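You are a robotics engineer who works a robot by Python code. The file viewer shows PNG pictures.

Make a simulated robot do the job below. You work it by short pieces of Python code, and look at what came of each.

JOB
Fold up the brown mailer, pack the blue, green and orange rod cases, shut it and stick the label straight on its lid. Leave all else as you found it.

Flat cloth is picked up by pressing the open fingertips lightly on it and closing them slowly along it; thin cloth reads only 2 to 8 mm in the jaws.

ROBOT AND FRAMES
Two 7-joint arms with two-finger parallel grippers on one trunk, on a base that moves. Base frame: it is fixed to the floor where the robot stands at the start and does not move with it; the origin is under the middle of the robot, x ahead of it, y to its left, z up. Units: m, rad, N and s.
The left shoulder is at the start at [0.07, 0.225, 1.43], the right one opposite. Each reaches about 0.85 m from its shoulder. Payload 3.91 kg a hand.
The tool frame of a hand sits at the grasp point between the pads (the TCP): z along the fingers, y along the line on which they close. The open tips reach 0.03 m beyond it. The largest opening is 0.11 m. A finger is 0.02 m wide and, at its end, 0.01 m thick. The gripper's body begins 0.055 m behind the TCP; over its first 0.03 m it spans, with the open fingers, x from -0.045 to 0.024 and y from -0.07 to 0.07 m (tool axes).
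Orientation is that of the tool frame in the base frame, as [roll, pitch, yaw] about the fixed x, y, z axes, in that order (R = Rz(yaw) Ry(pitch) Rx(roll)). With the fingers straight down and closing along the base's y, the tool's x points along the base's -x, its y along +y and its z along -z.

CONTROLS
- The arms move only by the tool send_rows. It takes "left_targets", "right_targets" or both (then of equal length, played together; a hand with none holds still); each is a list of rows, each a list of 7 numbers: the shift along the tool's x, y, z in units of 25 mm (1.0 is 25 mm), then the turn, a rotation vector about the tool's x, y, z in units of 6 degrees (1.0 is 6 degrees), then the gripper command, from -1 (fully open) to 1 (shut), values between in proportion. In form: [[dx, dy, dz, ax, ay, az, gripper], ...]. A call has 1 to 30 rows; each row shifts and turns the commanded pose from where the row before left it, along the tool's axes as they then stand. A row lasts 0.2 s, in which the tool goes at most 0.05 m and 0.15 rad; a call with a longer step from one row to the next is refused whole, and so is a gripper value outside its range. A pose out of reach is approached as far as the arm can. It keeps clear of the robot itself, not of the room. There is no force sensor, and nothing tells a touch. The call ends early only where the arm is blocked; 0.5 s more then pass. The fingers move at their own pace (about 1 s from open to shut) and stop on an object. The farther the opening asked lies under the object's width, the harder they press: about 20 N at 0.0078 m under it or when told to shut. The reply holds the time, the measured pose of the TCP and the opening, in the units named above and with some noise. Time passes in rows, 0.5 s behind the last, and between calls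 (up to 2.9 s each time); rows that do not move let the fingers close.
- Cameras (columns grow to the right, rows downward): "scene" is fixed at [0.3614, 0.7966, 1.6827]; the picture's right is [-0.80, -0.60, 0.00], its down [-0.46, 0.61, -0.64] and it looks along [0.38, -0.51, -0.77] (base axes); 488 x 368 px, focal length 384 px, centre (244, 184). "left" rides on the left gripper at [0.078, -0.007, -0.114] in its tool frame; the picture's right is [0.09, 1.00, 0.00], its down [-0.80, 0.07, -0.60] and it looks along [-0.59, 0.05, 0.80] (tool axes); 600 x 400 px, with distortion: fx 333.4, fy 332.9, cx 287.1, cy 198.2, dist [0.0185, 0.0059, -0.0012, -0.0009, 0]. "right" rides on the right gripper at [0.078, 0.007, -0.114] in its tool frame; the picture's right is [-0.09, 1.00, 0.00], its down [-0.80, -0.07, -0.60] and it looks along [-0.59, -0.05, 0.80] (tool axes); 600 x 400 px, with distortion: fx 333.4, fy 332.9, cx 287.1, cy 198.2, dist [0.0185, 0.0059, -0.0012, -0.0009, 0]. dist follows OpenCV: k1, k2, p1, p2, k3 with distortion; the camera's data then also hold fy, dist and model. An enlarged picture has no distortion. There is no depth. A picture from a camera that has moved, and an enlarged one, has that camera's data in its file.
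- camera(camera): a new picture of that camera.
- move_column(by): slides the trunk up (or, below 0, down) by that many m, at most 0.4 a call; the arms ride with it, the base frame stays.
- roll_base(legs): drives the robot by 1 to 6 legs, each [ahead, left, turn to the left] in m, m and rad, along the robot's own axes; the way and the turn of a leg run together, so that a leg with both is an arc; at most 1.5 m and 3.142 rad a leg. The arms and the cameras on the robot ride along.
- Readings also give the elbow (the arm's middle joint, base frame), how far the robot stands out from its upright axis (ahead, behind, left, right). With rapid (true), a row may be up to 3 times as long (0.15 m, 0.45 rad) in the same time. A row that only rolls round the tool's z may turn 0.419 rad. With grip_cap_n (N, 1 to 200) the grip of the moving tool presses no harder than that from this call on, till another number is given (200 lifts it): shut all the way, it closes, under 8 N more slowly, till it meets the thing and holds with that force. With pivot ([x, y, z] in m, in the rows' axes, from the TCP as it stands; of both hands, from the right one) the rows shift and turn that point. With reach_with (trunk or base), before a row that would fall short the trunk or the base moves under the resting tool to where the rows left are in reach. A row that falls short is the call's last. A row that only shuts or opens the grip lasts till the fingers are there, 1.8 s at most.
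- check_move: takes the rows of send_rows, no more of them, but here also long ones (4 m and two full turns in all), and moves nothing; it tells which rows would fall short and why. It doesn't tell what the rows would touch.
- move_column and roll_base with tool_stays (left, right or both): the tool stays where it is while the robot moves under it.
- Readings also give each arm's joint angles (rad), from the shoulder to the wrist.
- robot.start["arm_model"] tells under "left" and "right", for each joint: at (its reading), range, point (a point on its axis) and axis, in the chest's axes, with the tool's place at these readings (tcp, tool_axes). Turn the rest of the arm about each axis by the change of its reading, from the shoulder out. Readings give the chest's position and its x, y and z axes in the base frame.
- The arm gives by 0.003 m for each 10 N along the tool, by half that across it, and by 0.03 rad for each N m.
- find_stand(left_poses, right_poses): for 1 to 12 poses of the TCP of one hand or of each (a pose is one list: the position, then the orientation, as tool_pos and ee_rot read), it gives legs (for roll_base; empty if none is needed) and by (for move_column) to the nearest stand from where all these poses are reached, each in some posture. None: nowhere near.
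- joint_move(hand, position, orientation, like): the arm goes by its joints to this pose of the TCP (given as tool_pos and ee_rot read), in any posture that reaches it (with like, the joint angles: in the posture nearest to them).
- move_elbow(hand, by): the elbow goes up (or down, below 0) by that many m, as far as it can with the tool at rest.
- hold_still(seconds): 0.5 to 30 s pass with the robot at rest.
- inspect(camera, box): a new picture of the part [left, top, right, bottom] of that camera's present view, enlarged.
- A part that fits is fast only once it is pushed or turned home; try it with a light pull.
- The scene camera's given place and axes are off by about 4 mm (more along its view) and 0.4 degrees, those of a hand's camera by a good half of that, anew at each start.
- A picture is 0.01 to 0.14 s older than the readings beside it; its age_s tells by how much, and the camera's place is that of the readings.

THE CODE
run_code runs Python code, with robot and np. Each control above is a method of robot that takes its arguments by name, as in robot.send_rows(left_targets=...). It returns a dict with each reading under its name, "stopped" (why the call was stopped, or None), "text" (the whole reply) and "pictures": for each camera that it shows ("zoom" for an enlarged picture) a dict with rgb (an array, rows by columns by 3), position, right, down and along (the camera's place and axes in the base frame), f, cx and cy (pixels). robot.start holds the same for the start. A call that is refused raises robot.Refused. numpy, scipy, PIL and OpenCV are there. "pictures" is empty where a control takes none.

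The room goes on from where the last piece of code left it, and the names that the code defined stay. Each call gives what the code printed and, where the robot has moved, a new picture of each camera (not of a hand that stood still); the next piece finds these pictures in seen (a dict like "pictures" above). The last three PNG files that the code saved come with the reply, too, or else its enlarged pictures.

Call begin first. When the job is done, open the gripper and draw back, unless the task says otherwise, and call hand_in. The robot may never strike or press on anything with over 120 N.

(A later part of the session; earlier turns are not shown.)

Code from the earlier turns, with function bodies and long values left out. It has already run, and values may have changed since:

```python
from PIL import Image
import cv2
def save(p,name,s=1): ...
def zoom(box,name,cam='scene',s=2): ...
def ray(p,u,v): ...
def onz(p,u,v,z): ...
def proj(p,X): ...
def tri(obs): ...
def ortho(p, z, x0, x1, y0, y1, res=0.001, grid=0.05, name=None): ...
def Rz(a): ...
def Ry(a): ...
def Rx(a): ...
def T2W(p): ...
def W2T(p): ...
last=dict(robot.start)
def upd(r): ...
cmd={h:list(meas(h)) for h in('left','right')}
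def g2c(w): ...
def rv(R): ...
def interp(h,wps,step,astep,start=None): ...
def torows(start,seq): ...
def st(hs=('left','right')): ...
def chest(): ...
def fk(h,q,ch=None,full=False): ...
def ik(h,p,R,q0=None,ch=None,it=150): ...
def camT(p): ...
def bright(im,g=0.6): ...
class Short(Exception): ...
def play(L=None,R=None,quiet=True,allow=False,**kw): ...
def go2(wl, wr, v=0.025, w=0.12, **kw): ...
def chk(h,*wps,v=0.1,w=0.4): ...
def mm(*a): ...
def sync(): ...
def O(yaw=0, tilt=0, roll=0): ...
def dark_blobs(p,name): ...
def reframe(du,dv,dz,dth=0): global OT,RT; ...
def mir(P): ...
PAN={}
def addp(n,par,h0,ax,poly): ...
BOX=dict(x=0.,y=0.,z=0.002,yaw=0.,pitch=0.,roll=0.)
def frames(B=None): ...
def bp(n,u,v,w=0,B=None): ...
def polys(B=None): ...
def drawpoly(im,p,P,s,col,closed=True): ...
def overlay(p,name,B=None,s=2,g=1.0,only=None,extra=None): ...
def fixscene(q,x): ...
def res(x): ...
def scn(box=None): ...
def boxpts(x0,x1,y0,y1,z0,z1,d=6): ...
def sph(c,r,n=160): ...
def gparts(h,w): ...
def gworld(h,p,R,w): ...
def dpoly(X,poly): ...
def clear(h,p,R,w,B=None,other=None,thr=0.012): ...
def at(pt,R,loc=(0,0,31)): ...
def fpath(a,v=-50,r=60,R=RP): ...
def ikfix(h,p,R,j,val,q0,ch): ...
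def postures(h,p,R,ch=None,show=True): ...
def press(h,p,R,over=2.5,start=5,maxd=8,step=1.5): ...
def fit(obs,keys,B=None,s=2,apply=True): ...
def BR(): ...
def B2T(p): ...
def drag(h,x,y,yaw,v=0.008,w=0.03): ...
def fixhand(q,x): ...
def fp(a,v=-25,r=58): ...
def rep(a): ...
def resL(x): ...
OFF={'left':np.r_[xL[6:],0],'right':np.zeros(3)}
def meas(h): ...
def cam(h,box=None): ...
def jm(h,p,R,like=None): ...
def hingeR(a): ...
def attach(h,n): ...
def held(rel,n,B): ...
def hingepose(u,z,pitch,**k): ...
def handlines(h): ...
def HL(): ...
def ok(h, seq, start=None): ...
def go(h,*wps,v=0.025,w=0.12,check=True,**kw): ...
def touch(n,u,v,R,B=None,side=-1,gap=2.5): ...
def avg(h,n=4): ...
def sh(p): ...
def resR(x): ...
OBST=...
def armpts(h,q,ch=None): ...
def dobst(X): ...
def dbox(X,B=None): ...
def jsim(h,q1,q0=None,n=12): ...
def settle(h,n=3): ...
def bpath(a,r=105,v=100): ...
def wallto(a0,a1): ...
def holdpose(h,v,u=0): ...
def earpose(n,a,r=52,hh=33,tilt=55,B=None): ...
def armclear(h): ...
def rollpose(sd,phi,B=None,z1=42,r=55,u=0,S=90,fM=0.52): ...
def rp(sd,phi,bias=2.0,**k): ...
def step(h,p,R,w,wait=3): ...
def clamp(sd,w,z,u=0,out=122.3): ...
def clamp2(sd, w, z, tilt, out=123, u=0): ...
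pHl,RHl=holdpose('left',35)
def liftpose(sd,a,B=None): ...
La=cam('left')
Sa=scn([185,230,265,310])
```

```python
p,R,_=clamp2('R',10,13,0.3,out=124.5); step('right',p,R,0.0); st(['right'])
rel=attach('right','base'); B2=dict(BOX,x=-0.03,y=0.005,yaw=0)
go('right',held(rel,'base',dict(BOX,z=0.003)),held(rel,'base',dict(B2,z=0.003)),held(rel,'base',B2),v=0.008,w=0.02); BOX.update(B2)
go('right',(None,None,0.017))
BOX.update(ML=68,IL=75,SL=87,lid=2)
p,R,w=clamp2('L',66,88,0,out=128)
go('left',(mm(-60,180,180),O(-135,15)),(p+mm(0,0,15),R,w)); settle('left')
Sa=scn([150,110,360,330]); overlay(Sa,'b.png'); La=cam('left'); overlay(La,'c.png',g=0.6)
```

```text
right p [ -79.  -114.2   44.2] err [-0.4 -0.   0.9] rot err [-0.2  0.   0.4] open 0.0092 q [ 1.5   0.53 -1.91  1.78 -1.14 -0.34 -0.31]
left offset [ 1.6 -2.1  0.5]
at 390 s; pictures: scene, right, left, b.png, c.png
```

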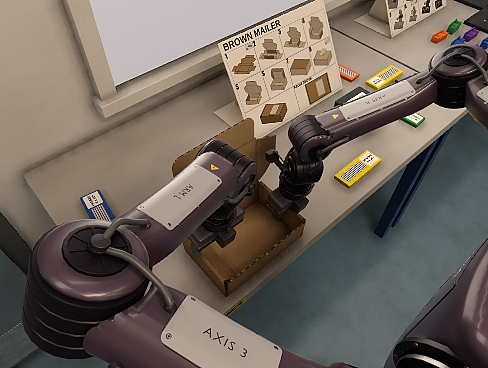

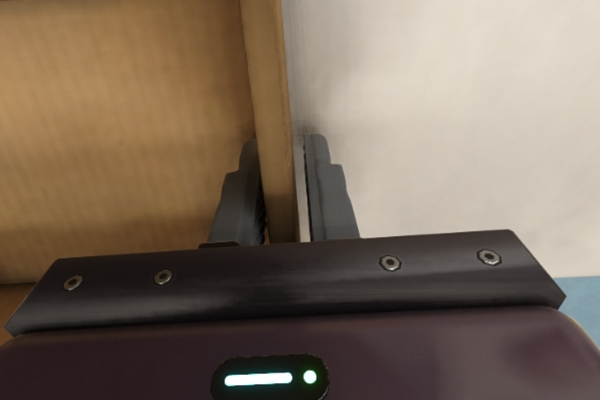

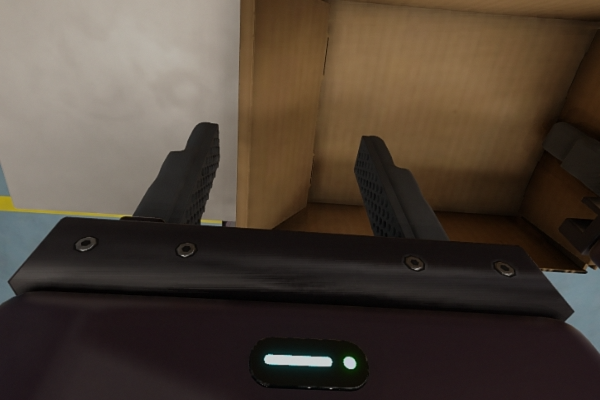

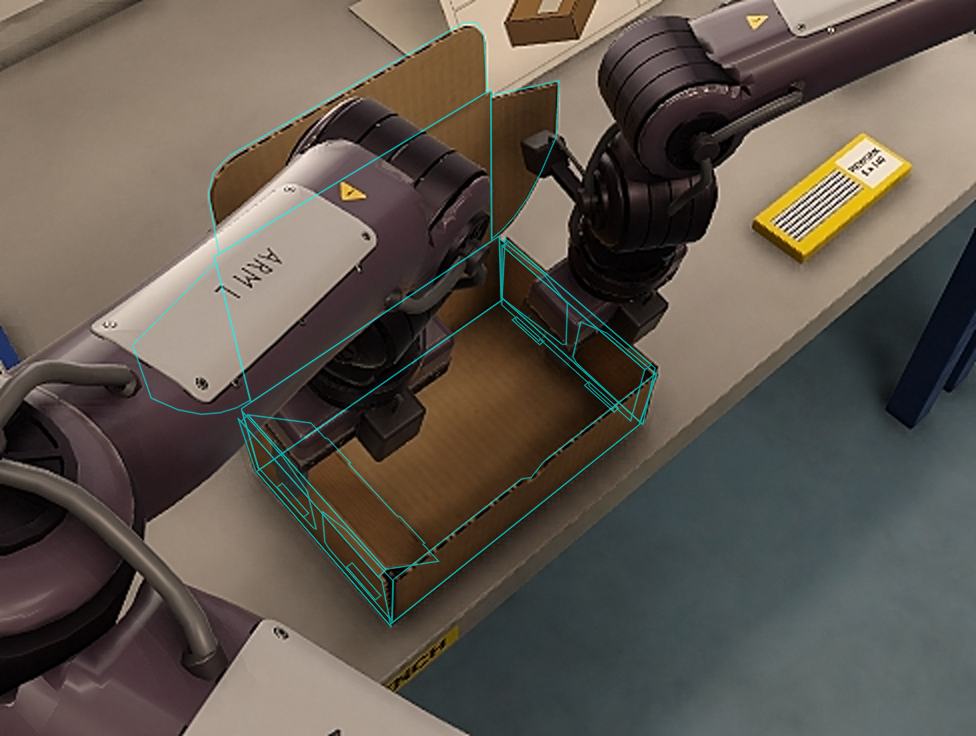

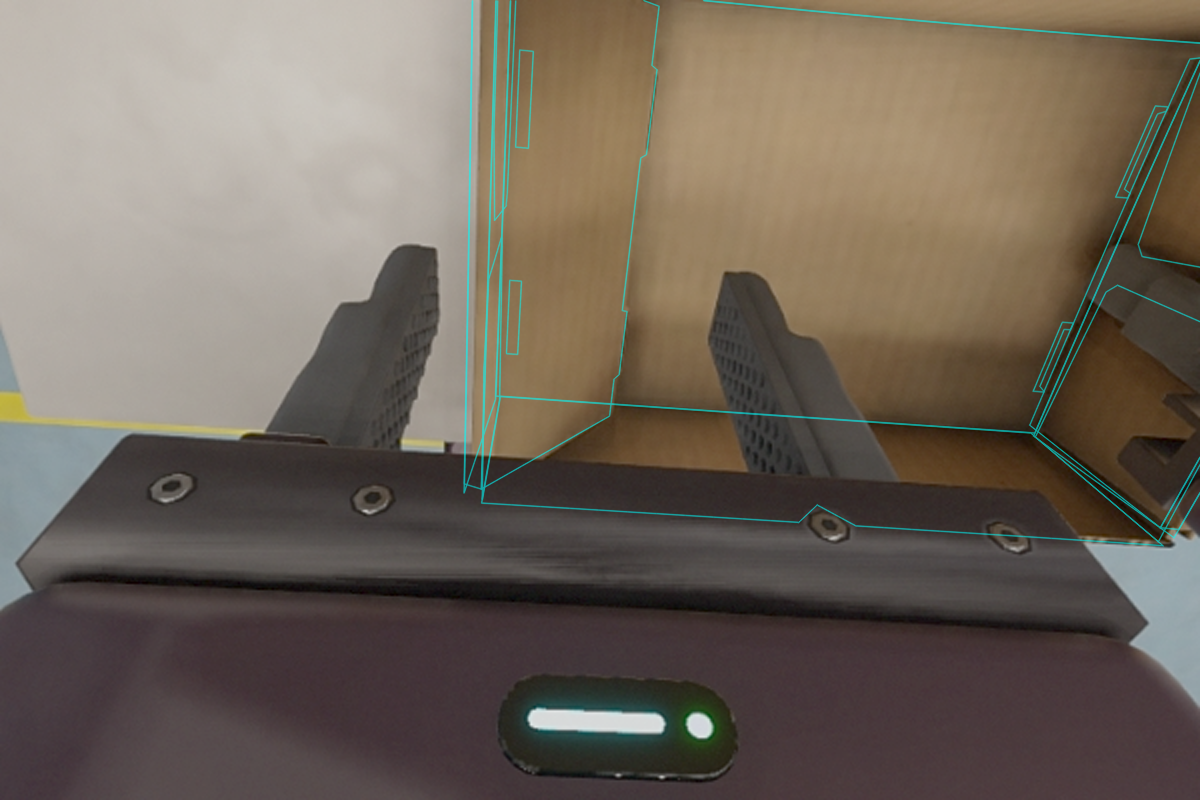

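```python
step('left',*clamp2('L',66,50,0,out=128)); step('left',*clamp2('L',56,30,-1,out=125))
for w,z in((44,22),(36,14)): step('left',*clamp2('L',w,z,-2,out=123.5))
step('left',*clamp2('L',28,12,-3,out=123.5)); st(['left'])
p,R,_=clamp2('L',21,12,-1,out=123.5); step('left',p,R,0.018); st(['left'])
for tilt,w,out in((1.5,15,123.5),(3,12,124),(0.5,10.5,124.5),(3,10.5,125),(0.5,10.5,125)):
    p,R,_=clamp2('L',w,12,tilt,out=out); step('left',p,R,0.0); st(['left'])
    if last['left_opening']<0.011: break
st(['right']); save(bright(cam('left')['rgb'],0.6),'c.png',2)
```

```text
left p [-39.1 113.   40.5] err [-2.6  0.  -1. ] rot err [-0.1  0.2  0. ] open 0.0257 q [ 1.71  0.42 -2.18  1.68 -0.98 -0.16 -0.33]
left p [-37.6 118.3  40.9] err [-1.1  0.8 -1.2] rot err [ 0.2 -0.2  0. ] open 0.0209 q [ 1.71  0.47 -2.19  1.7  -0.95 -0.16 -0.36]
left p [-37.6 122.1  41.2] err [-1.1  0.3 -1.3] rot err [0.6 0.1 0.1] open 0.0088 q [ 1.71  0.51 -2.18  1.72 -0.92 -0.15 -0.39]
right p [ -35.7 -115.6   43. ] err [ 0.7 -1.  -0.3] rot err [-0.2  0.3  0.3] open 0.0173 q [ 1.51  0.49 -1.89  1.63 -1.13 -0.26 -0.46]
at 399 s; pictures: scene, left, c.png
```

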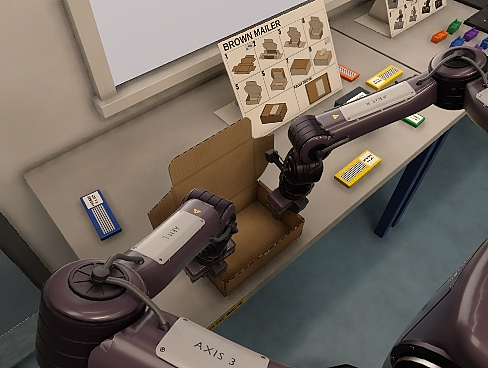

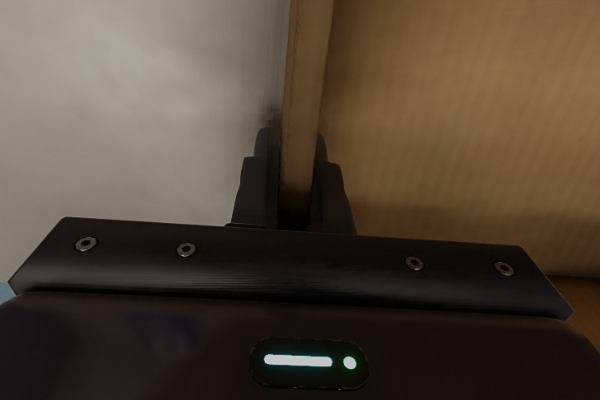

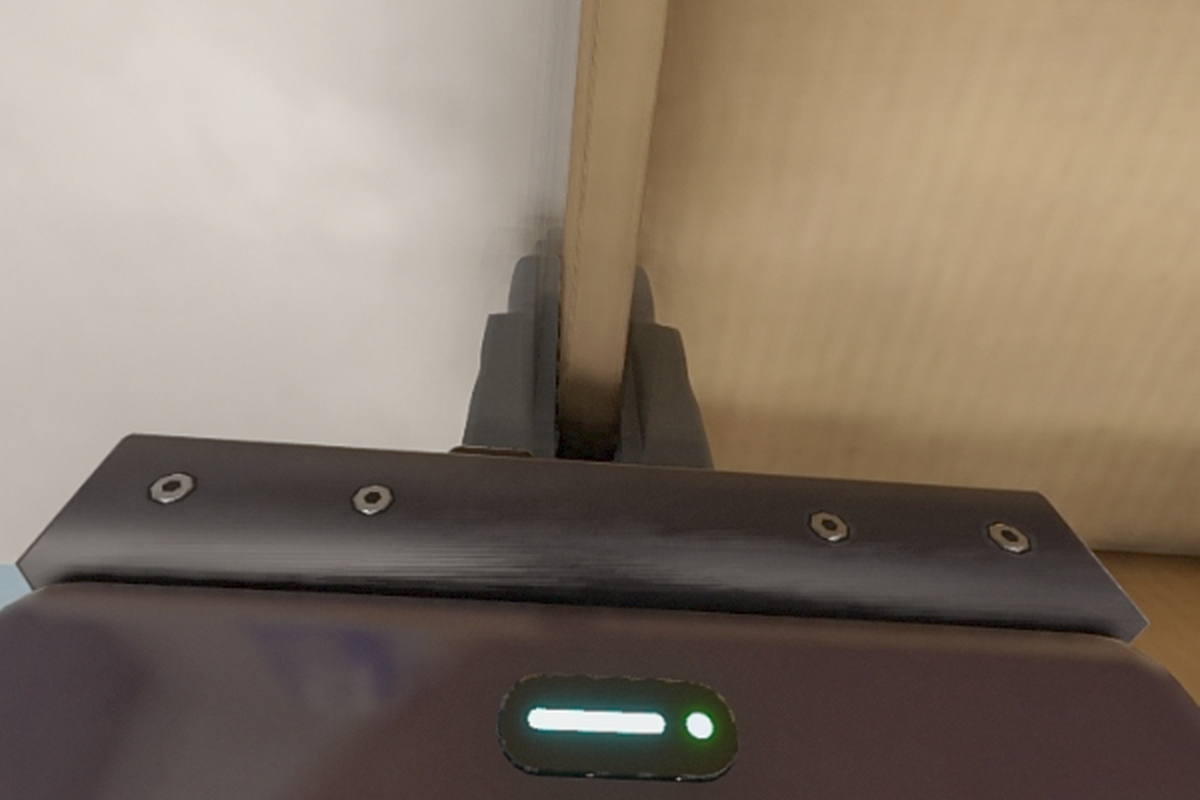

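```python
BOX.update(SL=90,ML=90,IL=90)
print(BOX)
print(OBST)
```

```text
{'x': -0.03, 'y': 0.005, 'z': np.float64(0.0025), 'yaw': 0, 'pitch': 0, 'roll': 0.0, 'F': 86, 'B': 85.5, 'lid': 2, 'T': 0, 'SL': 90, 'ML': 90, 'IL': 90, 'EFL': 89, 'EBL': 90, 'WL': 0.5, 'SR': 90, 'MR': 90, 'IR': 90, 'EFR': 91, 'EBR': 88, 'WR': 0.0}
save (p, name, s=1)
zoom (box, name, cam='scene', s=2)
ray (p, u, v)
onz (p, u, v, z)
proj (p, X)
tri (obs)
ortho (p, z, x0, x1, y0, y1, res=0.001, grid=0.05, name=None)
Rz (a)
Ry (a)
Rx (a)
T2W (p)
W2T (p)
upd (r)
meas (h)
g2c (w)
rv (R)
interp (h, wps, step, astep, start=None)
torows (start, seq)
st (hs=('left', 'right'))
chest ()
fk (h, q, ch=None, full=False)
ik (h, p, R, q0=None, ch=None, it=150)
camT (p)
bright (im, g=0.6)
play (L=None, R=None, quiet=True, allow=False, **kw)
go2 (wl, wr, v=0.025, w=0.12, **kw)
chk (h, *wps, v=0.1, w=0.4)
mm (*a)
sync ()
O (yaw=0, tilt=0, roll=0)
cam (h, box=None)
dark_blobs (p, name)
reframe (du, dv, dz, dth=0)
least_squares (fun, x0, jac='2-point', bounds=(-inf, inf), method='trf', ftol=1e-08, xtol=1e-08, gtol=1e-08, x_scale=None, loss='linear', f_scale=1.0, diff_step=None, tr_solver=None, tr_options=None, jac_sparsity=None, max_nfev=None, verbose=0, args=(), kwargs=None, callback=None, workers=None)
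mir (P)
addp (n, par, h0, ax, poly)
m (P)
frames (B=None)
bp (n, u, v, w=0, B=None)
polys (B=None)
drawpoly (im, p, P, s, col, closed=True)
overlay (p, name, B=None, s=2, g=1.0, only=None, extra=None)
fixscene (q, x)
res (x)
scn (box=None)
boxpts (x0, x1, y0, y1, z0, z1, d=6)
sph (c, r, n=160)
gparts (h, w)
gworld (h, p, R, w)
dpoly (X, poly)
clear (h, p, R, w, B=None, other=None, thr=0.012)
at (pt, R, loc=(0, 0, 31))
fpath (a, v=-50, r=60, R=array([[-0.7071,  0.    ,  0.7071],
       [ 0.    ,  1.    ,  0.    ],
       [-0.7071,  0.    , -0.7071]]))
ikfix (h, p, R, j, val, q0, ch)
postures (h, p, R, ch=None, show=True)
jm (h, p, R, like=None)
press (h, p, R, over=2.5, start=5, maxd=8, step=1.5)
fit (obs, keys, B=None, s=2, apply=True)
BR ()
B2T (p)
drag (h, x, y, yaw, v=0.008, w=0.03)
fp (a, v=-25, r=58)
fixhand (q, x)
resL (x)
rep (a)
hingeR (a)
attach (h, n)
held (rel, n, B)
hingepose (u, z, pitch, **k)
handlines (h)
HL ()
ok (h, seq, start=None)
touch (n, u, v, R, B=None, side=-1, gap=2.5)
avg (h, n=4)
bpath (a, r=105, v=100)
sh (p)
resR (x)
armpts (h, q, ch=None)
dobst (X)
dbox (X, B=None)
jsim (h, q1, q0=None, n=12)
settle (h, n=3)
wallto (a0, a1)
holdpose (h, v, u=0)
earpose (n, a, r=52, hh=33, tilt=55, B=None)
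armclear (h)
liftpose (sd, a, B=None)
rollpose (sd, phi, B=None, z1=42, r=55, u=0, S=90, fM=0.52)
rp (sd, phi, bias=2.0, **k)
step (h, p, R, w, wait=3)
clamp (sd, w, z, u=0, out=122.3)
clamp2 (sd, w, z, tilt, out=123, u=0)
{'yellow1': (-0.09, -0.025, -0.475, -0.31, 0, 0.02), 'blue': (0.195, 0.355, 0.198, 0.255, 0, 0.02), 'printer': (0.02, 0.16, -0.62, -0.48, 0, 0.11), 'card': (0.21, 0.42, -0.66, -0.225, 0, 0.36), 'wall': (0.53, 1, -2, 2, 0, 1.5), 'green': (-0.07, 0.09, -0.73, -0.66, 0, 0.02), 'orange': (0.21, 0.38, -0.77, -0.69, 0, 0.02), 'yellow2': (0.12, 0.19, -0.9, -0.73, 0, 0.02)}
at 399 s; pictures: none, as the robot has not moved
```

```python
for n,v in PAN.items(): print(n,v[0],np.round(v[1]*1000,1) if v[1] is not None else None,v[2],np.round(np.array(v[3])*1000,1).tolist())
print(OFF,list(last.keys()))
p=scn(); save(p,'a.png',2)
p=scn([150,110,360,330]); save(p,'b.png',1)
st()
```

```text
base None [0. 0. 0.] [1. 0. 0.] [[76.5, 120.5, 0.0], [76.5, -120.5, 0.0], [-76.5, -120.5, 0.0], [-76.5, 120.5, 0.0]]
F base [-76.5   0.    0. ] [0. 1. 0.] [[-76.5, 118.5, 0.0], [-150.5, 118.5, 0.0], [-150.5, 10.0, 0.0], [-140.0, 0.0, 0.0], [-150.5, -10.0, 0.0], [-150.5, -118.5, 0.0], [-76.5, -118.5, 0.0]]
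B base [76.5  0.   0. ] [ 0. -1.  0.] [[76.5, 118.5, 0.0], [151.5, 118.5, 0.0], [151.5, -118.5, 0.0], [76.5, -118.5, 0.0]]
lid B [151.5   0.    0. ] [ 0. -1.  0.] [[151.5, 110.7, 0.0], [303.0, 110.7, 0.0], [303.0, -110.7, 0.0], [151.5, -110.7, 0.0]]
T lid [303.   0.   0.] [ 0. -1.  0.] [[303.0, 107.5, 0.0], [352.0, 105.0, 0.0], [366.0, 99.0, 0.0], [371.5, 87.0, 0.0], [371.5, -87.0, 0.0], [366.0, -99.0, 0.0], [352.0, -105.0, 0.0], [303.0, -107.5, 0.0]]
SL base [  0.  120.5   0. ] [1. 0. 0.] [[78.0, 120.5, 0.0], [78.0, 194.5, 0.0], [-78.0, 194.5, 0.0], [-78.0, 120.5, 0.0]]
ML SL [  0.  194.5   0. ] [1. 0. 0.] [[74.5, 194.5, 0.0], [74.3, 201.0, 0.0], [-74.3, 201.0, 0.0], [-74.5, 194.5, 0.0]]
IL ML [  0. 201.   0.] [1. 0. 0.] [[74.3, 201.0, 0.0], [71.3, 271.7, 0.0], [55.0, 271.7, 0.0], [54.0, 275.0, 0.0], [28.0, 275.0, 0.0], [27.0, 271.7, 0.0], [-27.0, 271.7, 0.0], [-28.0, 275.0, 0.0], [-54.0, 275.0, 0.0], [-55.0, 271.7, 0.0], [-71.3, 271.7, 0.0], [-74.3, 201.0, 0.0]]
EFL F [  0.  118.5   0. ] [1. 0. 0.] [[-80.0, 118.5, 0.0], [-80.0, 186.0, 0.0], [-83.5, 190.0, 0.0], [-131.5, 190.3, 0.0], [-145.0, 166.0, 0.0], [-148.5, 118.5, 0.0]]
EBL B [  0.  118.5   0. ] [1. 0. 0.] [[80.0, 118.5, 0.0], [80.0, 186.0, 0.0], [83.5, 190.0, 0.0], [131.5, 190.3, 0.0], [145.0, 166.0, 0.0], [148.5, 118.5, 0.0]]
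WL lid [  0.  110.7   0. ] [1. 0. 0.] [[154.0, 110.7, 0.0], [156.0, 122.0, 0.0], [162.0, 134.0, 0.0], [173.0, 147.0, 0.0], [192.0, 161.0, 0.0], [218.5, 175.0, 0.0], [273.0, 175.0, 0.0], [298.0, 110.7, 0.0]]
SR base [   0.  -120.5    0. ] [-1.  0.  0.] [[78.0, -120.5, 0.0], [78.0, -194.5, 0.0], [-78.0, -194.5, 0.0], [-78.0, -120.5, 0.0]]
MR SR [   0.  -194.5    0. ] [-1.  0.  0.] [[74.5, -194.5, 0.0], [74.3, -201.0, 0.0], [-74.3, -201.0, 0.0], [-74.5, -194.5, 0.0]]
IR MR [   0. -201.    0.] [-1.  0.  0.] [[74.3, -201.0, 0.0], [71.3, -271.7, 0.0], [55.0, -271.7, 0.0], [54.0, -275.0, 0.0], [28.0, -275.0, 0.0], [27.0, -271.7, 0.0], [-27.0, -271.7, 0.0], [-28.0, -275.0, 0.0], [-54.0, -275.0, 0.0], [-55.0, -271.7, 0.0], [-71.3, -271.7, 0.0], [-74.3, -201.0, 0.0]]
EFR F [   0.  -118.5    0. ] [-1.  0.  0.] [[-80.0, -118.5, 0.0], [-80.0, -186.0, 0.0], [-83.5, -190.0, 0.0], [-131.5, -190.3, 0.0], [-145.0, -166.0, 0.0], [-148.5, -118.5, 0.0]]
EBR B [   0.  -118.5    0. ] [-1.  0.  0.] [[80.0, -118.5, 0.0], [80.0, -186.0, 0.0], [83.5, -190.0, 0.0], [131.5, -190.3, 0.0], [145.0, -166.0, 0.0], [148.5, -118.5, 0.0]]
WR lid [   0.  -110.7    0. ] [-1.  0.  0.] [[154.0, -110.7, 0.0], [156.0, -122.0, 0.0], [162.0, -134.0, 0.0], [173.0, -147.0, 0.0], [192.0, -161.0, 0.0], [218.5, -175.0, 0.0], [273.0, -175.0, 0.0], [298.0, -110.7, 0.0]]
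{'left': array([ 0.0032, -0.0031,  0.    ]), 'right': array([ 0.0015, -0.0024,  0.    ])} ['stopped', 'text', 'time_s', 'left_tool_pos', 'left_ee_rot', 'left_opening', 'left_joint angles', 'left_elbow', 'right_tool_pos', 'right_ee_rot', 'right_opening', 'right_joint angles', 'right_elbow', 'trunk travel left (down, up)', 'robot x, y, heading', 'stands out', 'chest position', 'chest axes', 'pictures', 'arm_model', 'left hand out of reach, approached as far as the arm can', "left joints allow a turn about the tool's z of", "right joints allow a turn about the tool's z of", 'right hand out of reach, approached as far as the arm can']
left p [-37.6 122.1  41.2] err [-1.1  0.3 -1.3] rot err [0.6 0.1 0.1] open 0.0088 q [ 1.71  0.51 -2.18  1.72 -0.92 -0.15 -0.39]
right p [ -35.7 -115.6   43. ] err [ 0.7 -1.  -0.3] rot err [-0.2  0.3  0.3] open 0.0173 q [ 1.51  0.49 -1.89  1.63 -1.13 -0.26 -0.46]
at 399 s; pictures: a.png, b.png
```

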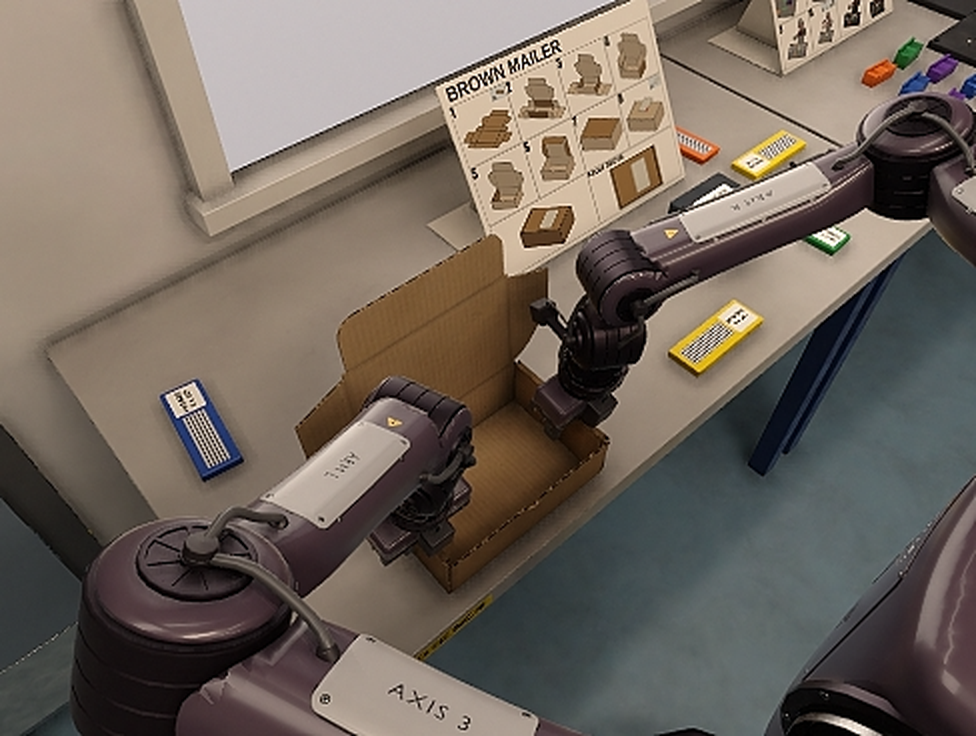

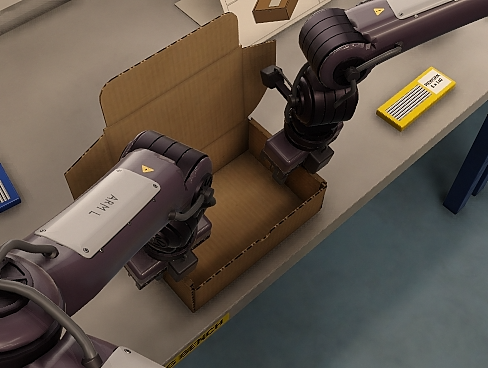

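```python
p,R=cmd['left']
step('left',p,R,0.02,wait=6)
step('left',p+mm(0,-2,2),R,0.034,wait=6)
st()
pl=cam('left'); overlay(pl,'a.png',g=0.6,only=['IL','SL','base','B'])
pr=cam('right'); overlay(pr,'b.png',g=0.8,only=['IR','SR','base','B'])
```

```text
left p [-38.  120.6  42.9] err [-1.5  0.8 -1.6] rot err [ 0.1 -0.  -0. ] open 0.0338 q [ 1.71  0.52 -2.18  1.72 -0.92 -0.15 -0.38]
right p [ -35.8 -115.6   43.1] err [ 0.6 -0.9 -0.2] rot err [-0.2  0.2  0.2] open 0.0171 q [ 1.51  0.5  -1.89  1.63 -1.13 -0.26 -0.46]
at 403 s; pictures: scene, left, a.png, b.png
```

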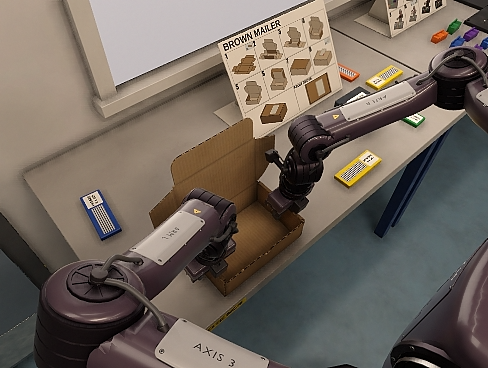

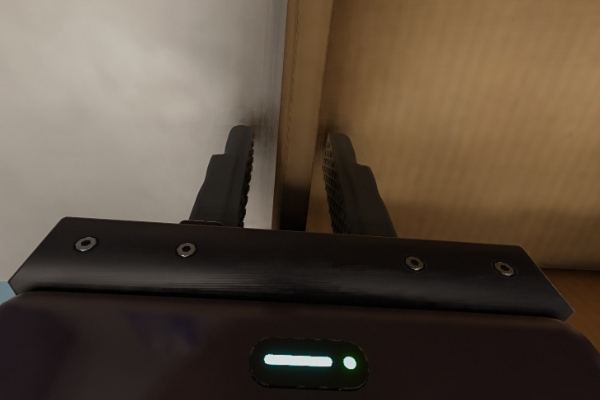

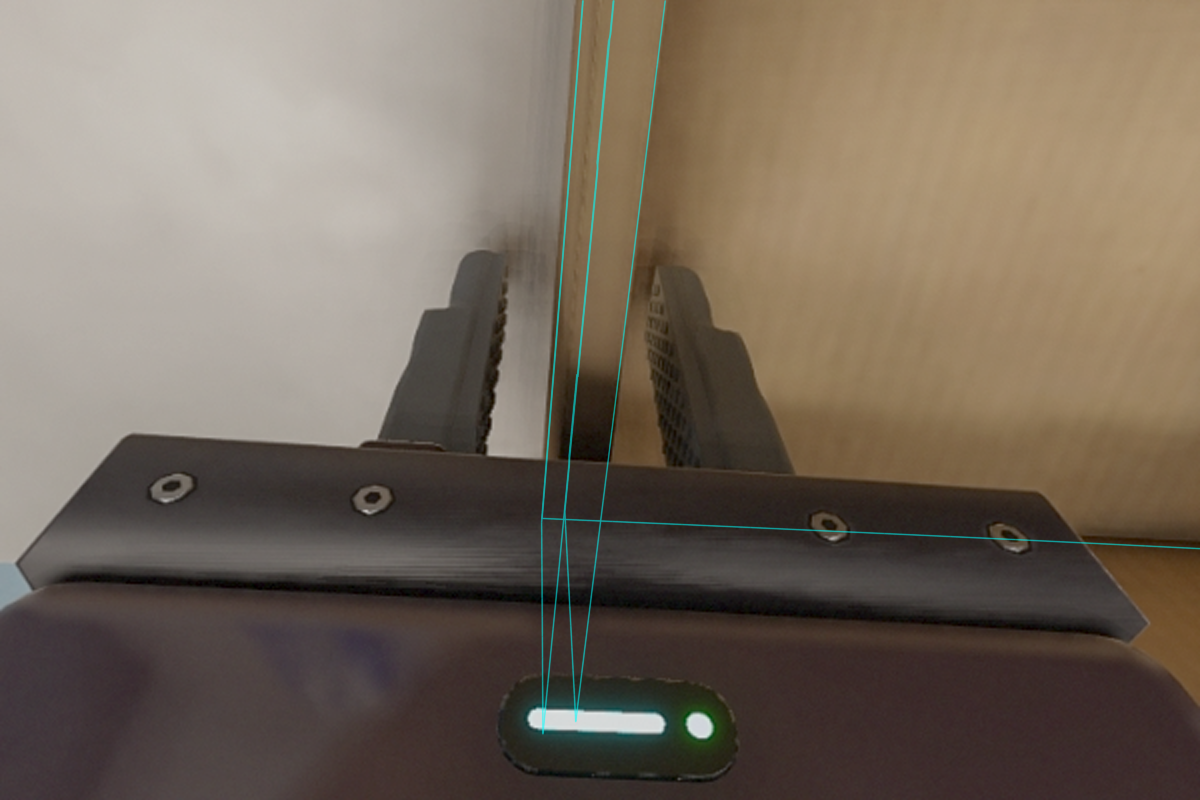

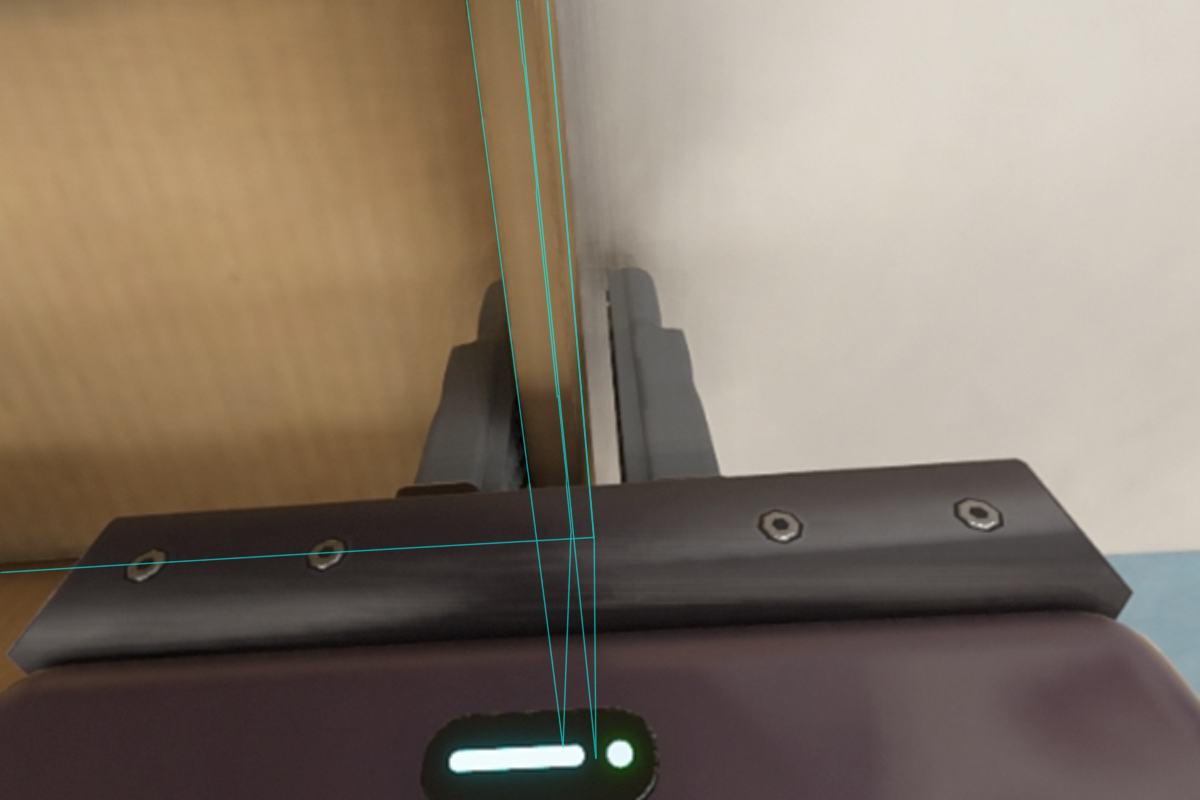

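```python
p,R=cmd['right']
step('right',p+mm(0,1,1),R,0.034,wait=5)
pl,Rl=cmd['left'];pr,Rr=cmd['right']
print(np.round(Rl,2),np.round(Rr,2))
up=-Rl[:,2]
go2([(pl+mm(0,0,78),Rl)],[(pr+mm(0,0,78),Rr)],v=0.012)
st()
print(clear('left',*cmd['left'],0.034),clear('right',*cmd['right'],0.034))
p=scn([150,110,360,330]); overlay(p,'b.png',extra=HL())
```

```text
[[ 0.98  0.    0.21]
 [ 0.01 -1.   -0.03]
 [ 0.21  0.03 -0.98]] [[ 0.98  0.    0.21]
 [-0.   -1.    0.01]
 [ 0.21 -0.01 -0.98]]
left p [-38.4 120.5 121.3] err [-1.9  0.7 -1.2] rot err [ 0.1 -0.1  0.1] open 0.0338 q [ 1.84  0.57 -2.1   1.82 -1.05 -0.07 -0.35]
right p [ -37.1 -116.3  122.1] err [-0.7 -2.7 -0.2] rot err [-0.   0.3  0.3] open 0.0341 q [ 1.62  0.53 -1.8   1.72 -1.28 -0.18 -0.4 ]
{} {}
at 406 s; pictures: scene, right, left, b.png
```

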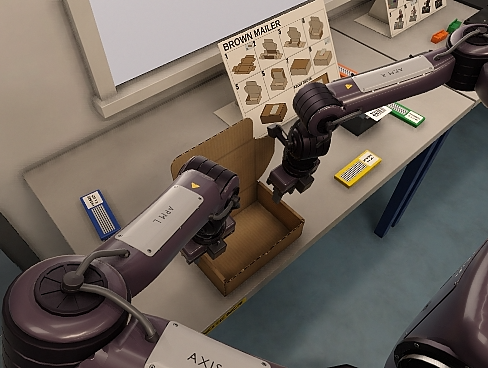

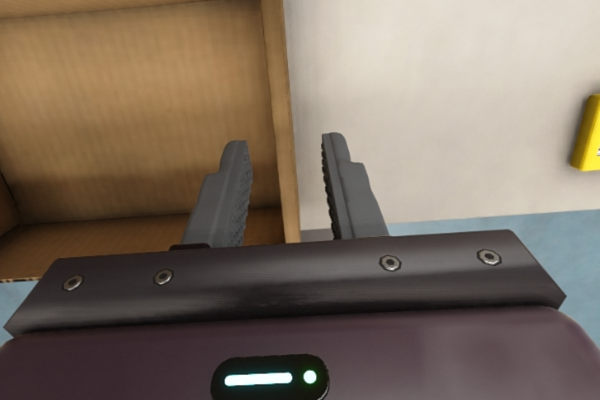

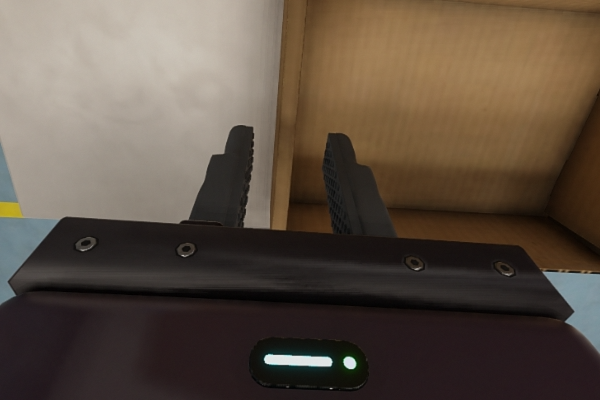

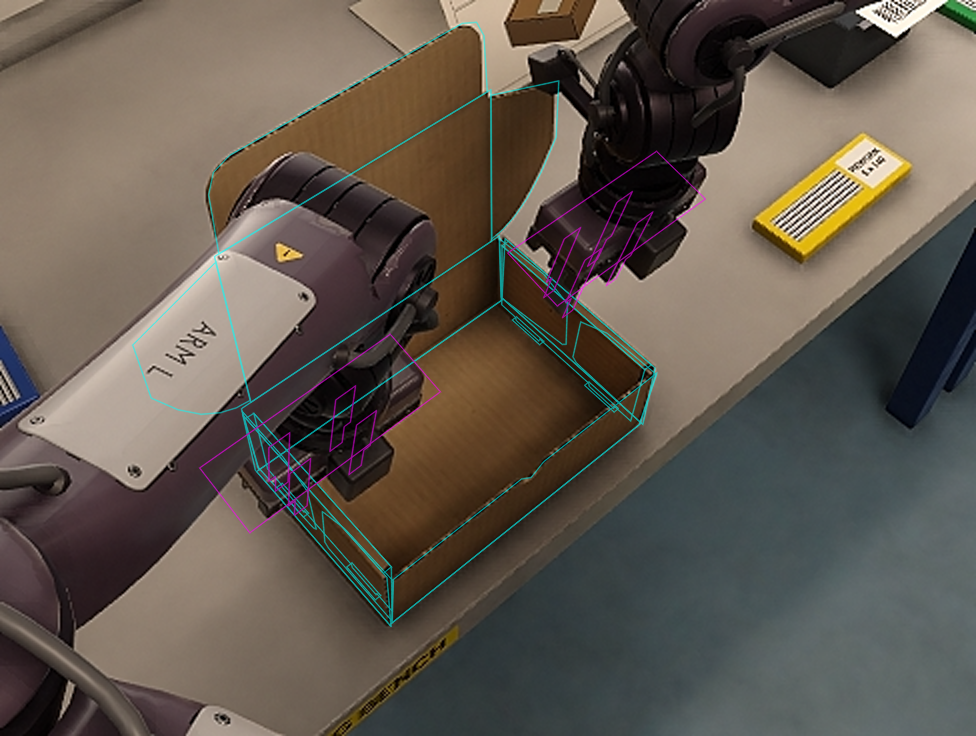

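```python
def strip(sd,z,u=0,tilt=-8):
    s=1 if sd=='L' else -1
    R=BR()@Rx(np.radians(-s*tilt))@np.stack([[1.,0,0],[0,-1,0],[0,0,-1]],1)@Ry(np.radians(6))
    return at(B2T(mm(u,s*114,z)),R),R,0.0
a=strip('L',90,u=-10);b=strip('R',90,u=-10)
print(np.round(a[1],2))
print(clear('left',*a),clear('right',*b))
go2([a],[b],v=0.008)
play(L=[(*cmd['left'],0.)]*5,R=[(*cmd['right'],0.)]*5)
for z in (82,79,76,73,70):
    go2([strip('L',z,u=-10)],[strip('R',z,u=-10)],v=0.004)
    print(z,[np.round((meas(h)[0]-cmd[h][0])*1000,1) for h in('left','right')])
pl=cam('left'); overlay(pl,'a.png',g=0.6,only=['IL','SL','base','B'],s=1)
```

```text
[[ 0.99  0.    0.1 ]
 [-0.01 -0.99  0.14]
 [ 0.1  -0.14 -0.98]]
{'cam/T': 4.4} {'cam/T': 4.4}
82 [array([ 0.3, -0.1,  0.2]), array([-2.3, -1.3, -1. ])]
79 [array([ 0.7,  1.9, -0.6]), array([-0.1, -0.2,  0.3])]
76 [array([-1. ,  3. ,  1.5]), array([-0.8,  1. ,  1.2])]
73 [array([-1.1,  3. ,  4.3]), array([-0.6, -0.7,  0.6])]
70 [array([-1. ,  2.9,  7.2]), array([-0.7, -0.4,  3.1])]
at 413 s; pictures: scene, right, left, a.png
```

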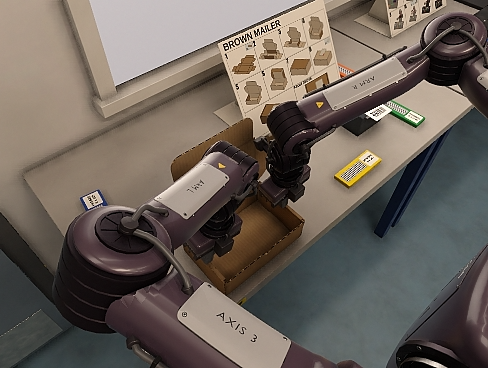

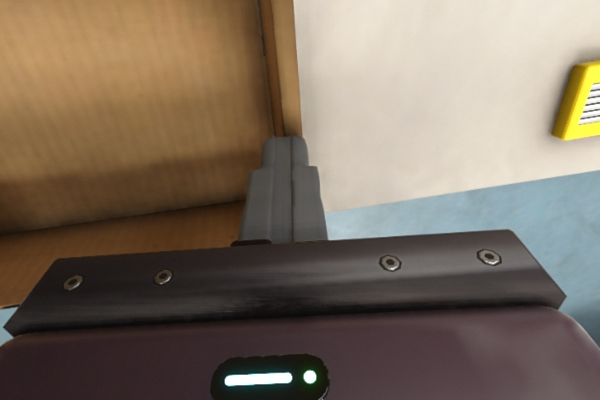

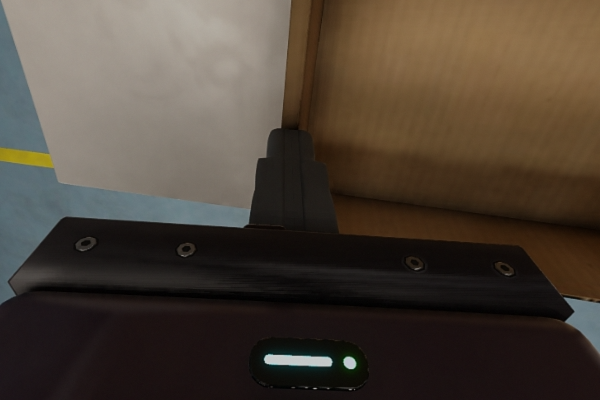

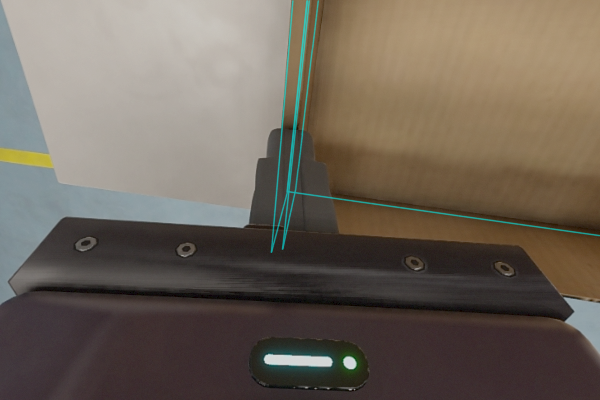

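```python
go2([strip('L',70,u=-10)],[strip('R',66,u=-10)],v=0.002)
upd(robot.hold_still(seconds=1.5))
print([np.round((meas(h)[0]-cmd[h][0])*1000,1) for h in('left','right')])
go2([strip('L',80,u=-10)],[strip('R',78,u=-10)],v=0.003)
go2([strip('L',110,u=-30)],[strip('R',110,u=-30)],v=0.01)
st()
# look poses: each hand looks at the opposite inner wall
RL=O(-90,35,0); RR=O(90,35,0)
pL=mm(-40,150,190); pR=mm(-40,-140,190)
print(clear('left',pL,RL,0.0,other=(pR,RR,0.0)),clear('right',pR,RR,0.0))
p=scn([230,180,320,270]); overlay(p,'b.png',only=['IR'])
```

```text
[array([-1. ,  2.9,  7.2]), array([-1. , -0.6,  8.6])]
left p [-63.6 115.1 137.3] err [-0.3  0.4 -3.2] rot err [0.3 0.  0.2] open 0.0 q [ 1.89  0.41 -2.09  1.79 -1.25  0.06 -0.24]
right p [ -61.8 -107.3  139.8] err [ 1.4 -2.6 -0.7] rot err [-0.2  0.2  0.3] open 0.0 q [ 1.88  0.31 -2.07  1.73 -1.25  0.09 -0.22]
{} {}
at 418 s; pictures: scene, right, left, b.png
```

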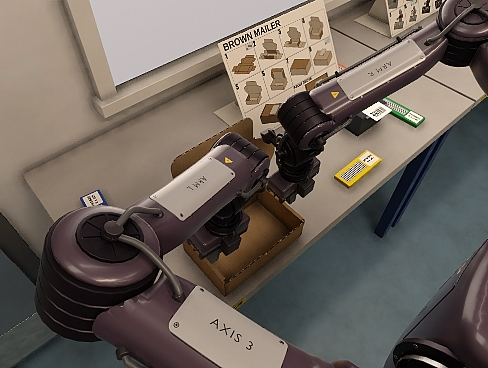

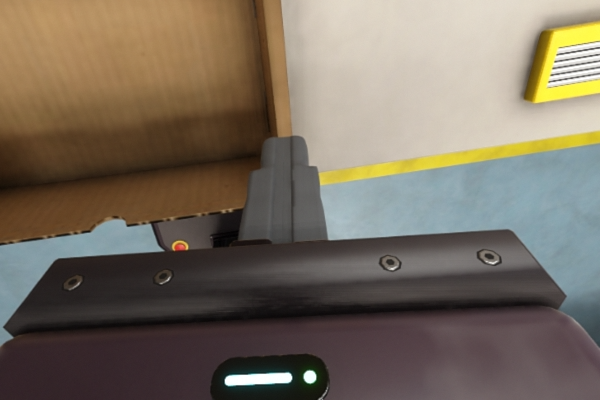

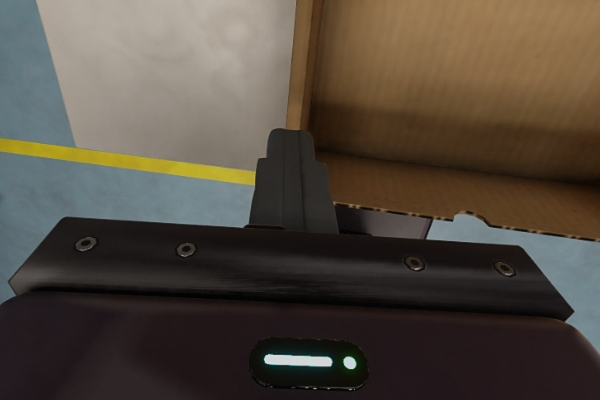

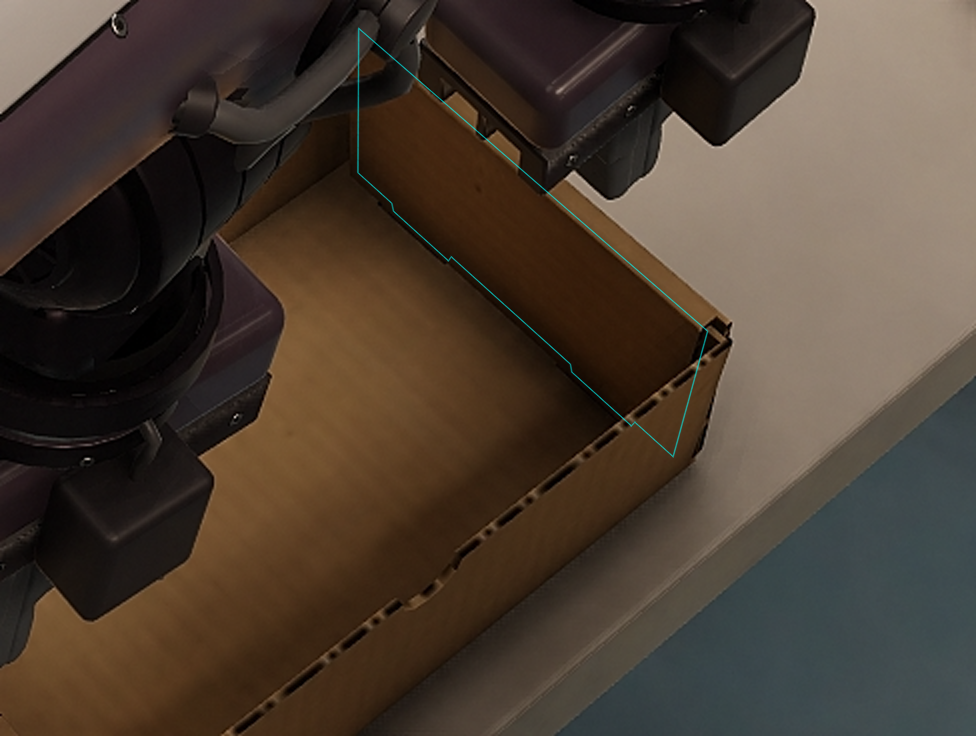

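```python
pl,Rl=cmd['left'];pr,Rr=cmd['right']
go2([(pl+mm(0,30,50),Rl)],[(pr+mm(0,-30,50),Rr)],v=0.015)
pL=mm(-40,130,200); pR=mm(-40,-120,200)
wl=[(mm(-55,150,200),O(-135,5,0)),(pL,RL,0.06)]; wr=[(mm(-55,-140,200),O(135,5,0)),(pR,RR,0.06)]
for h,w in(('left',wl),('right',wr)):
    s=interp(h,w,0.02,0.1); print(ok(h,s),[clear(h,*x) for x in s[::3]])
go2(wl,wr,w=0.1)
pl=cam('left'); overlay(pl,'a.png',g=0.6,only=['IR'])
pr=cam('right'); overlay(pr,'b.png',g=0.7,only=['IL'])
st()
```

```text
True [{}, {}, {}, {}, {}, {}, {}]
True [{}, {}, {}, {}, {}, {}, {}]
left p [-40.9 129.3 199.7] err [-0.9 -0.7 -0.3] rot err [0.4 0.2 0.3] open 0.0596 q [ 1.74  0.96 -1.84  1.77 -0.95  0.46  0.95]
right p [ -40.5 -119.7  200.1] err [-0.5  0.3  0.1] rot err [-0.2  0.3 -0.1] open 0.0606 q [ 1.7   0.88 -1.78  1.75 -0.95  0.43  0.99]
at 424 s; pictures: scene, right, left, a.png, b.png
```

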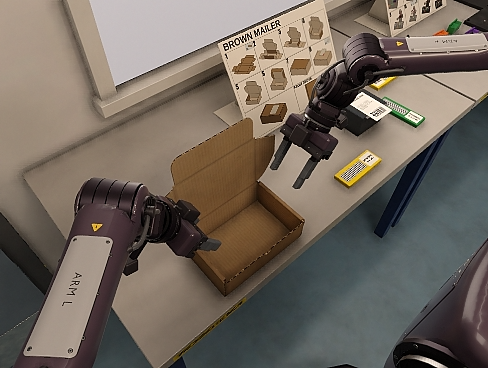

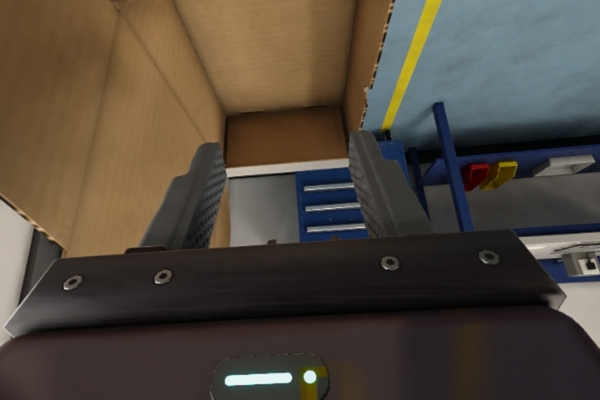

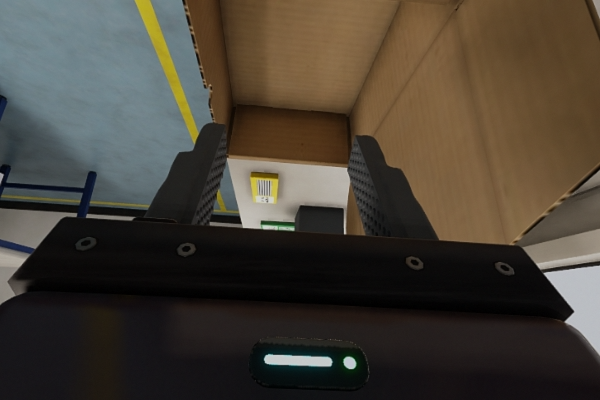

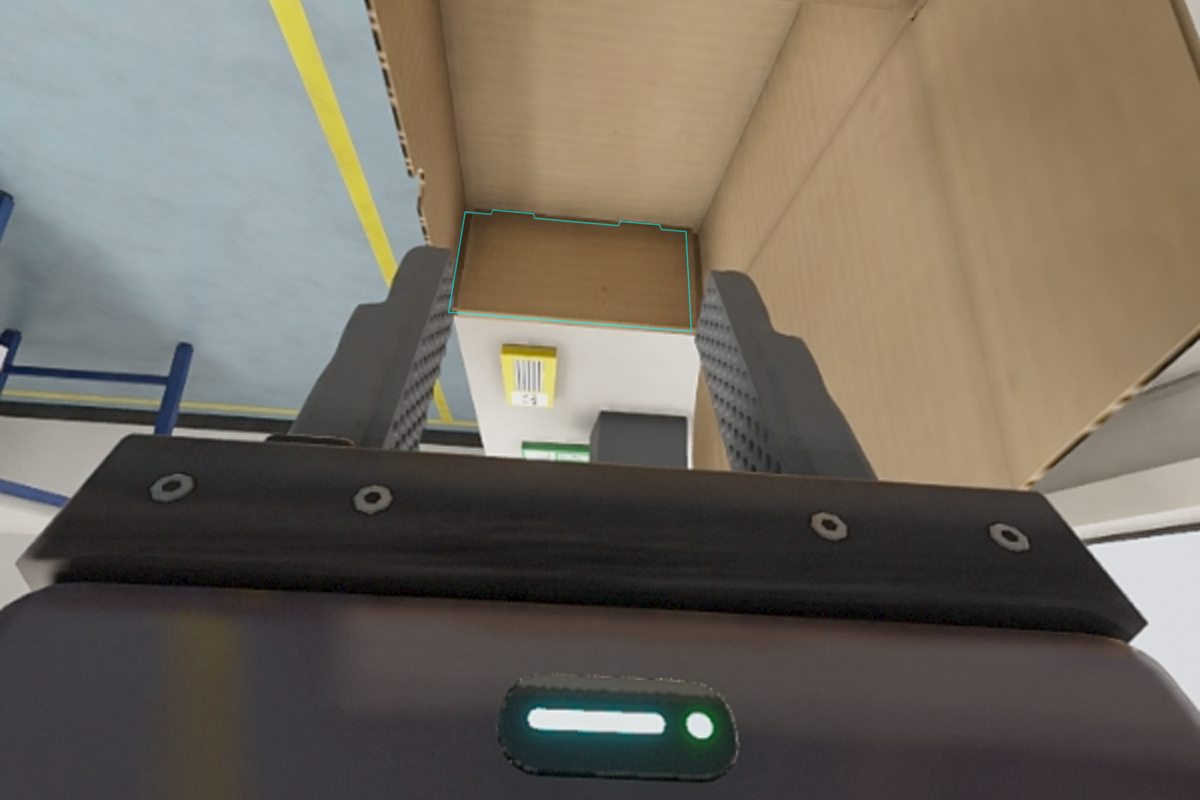

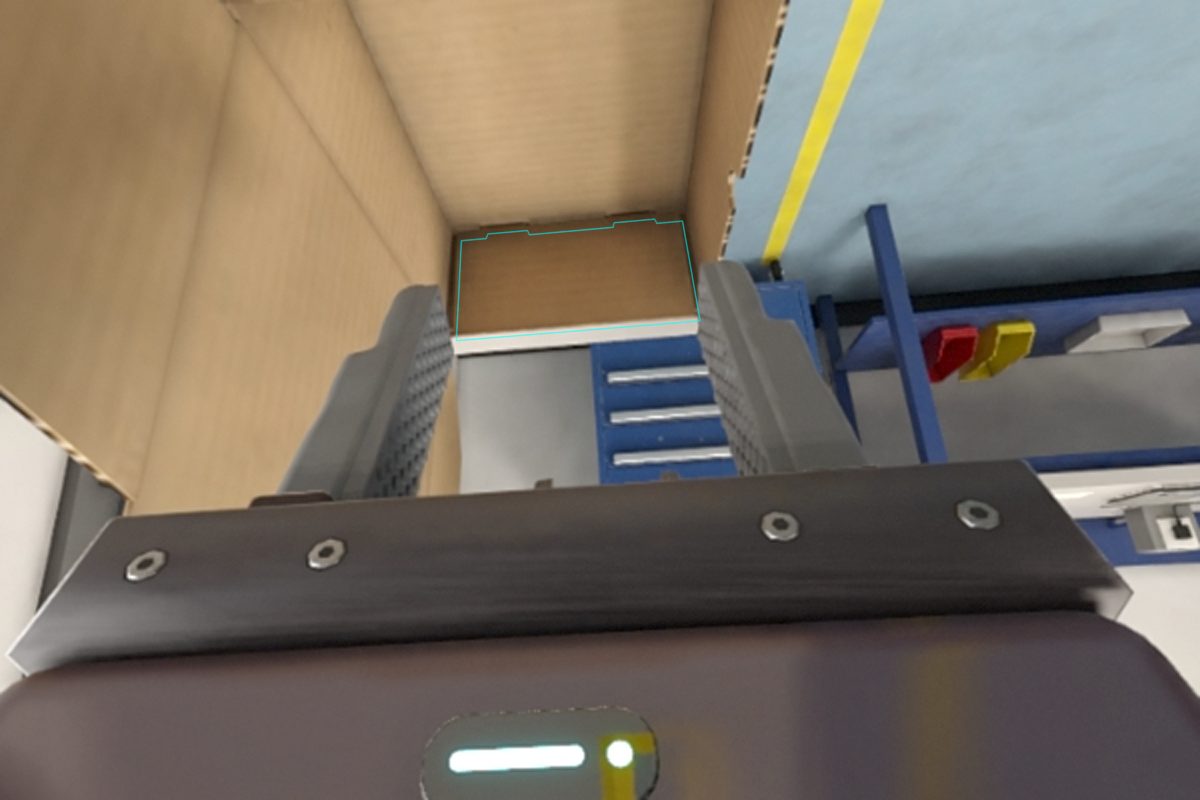

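```python
pl=cam('left',[220,85,370,185]); Image.fromarray(cv2.resize(bright(pl['rgb'],0.55),None,fx=2,fy=2,interpolation=cv2.INTER_CUBIC)).save('a.png')
pr=cam('right',[210,85,360,185]); Image.fromarray(cv2.resize(bright(pr['rgb'],0.6),None,fx=2,fy=2,interpolation=cv2.INTER_CUBIC)).save('b.png')
p=scn([150,100,360,310]); overlay(p,'c.png')
```

```text
at 424 s; pictures: a.png, b.png, c.png
```

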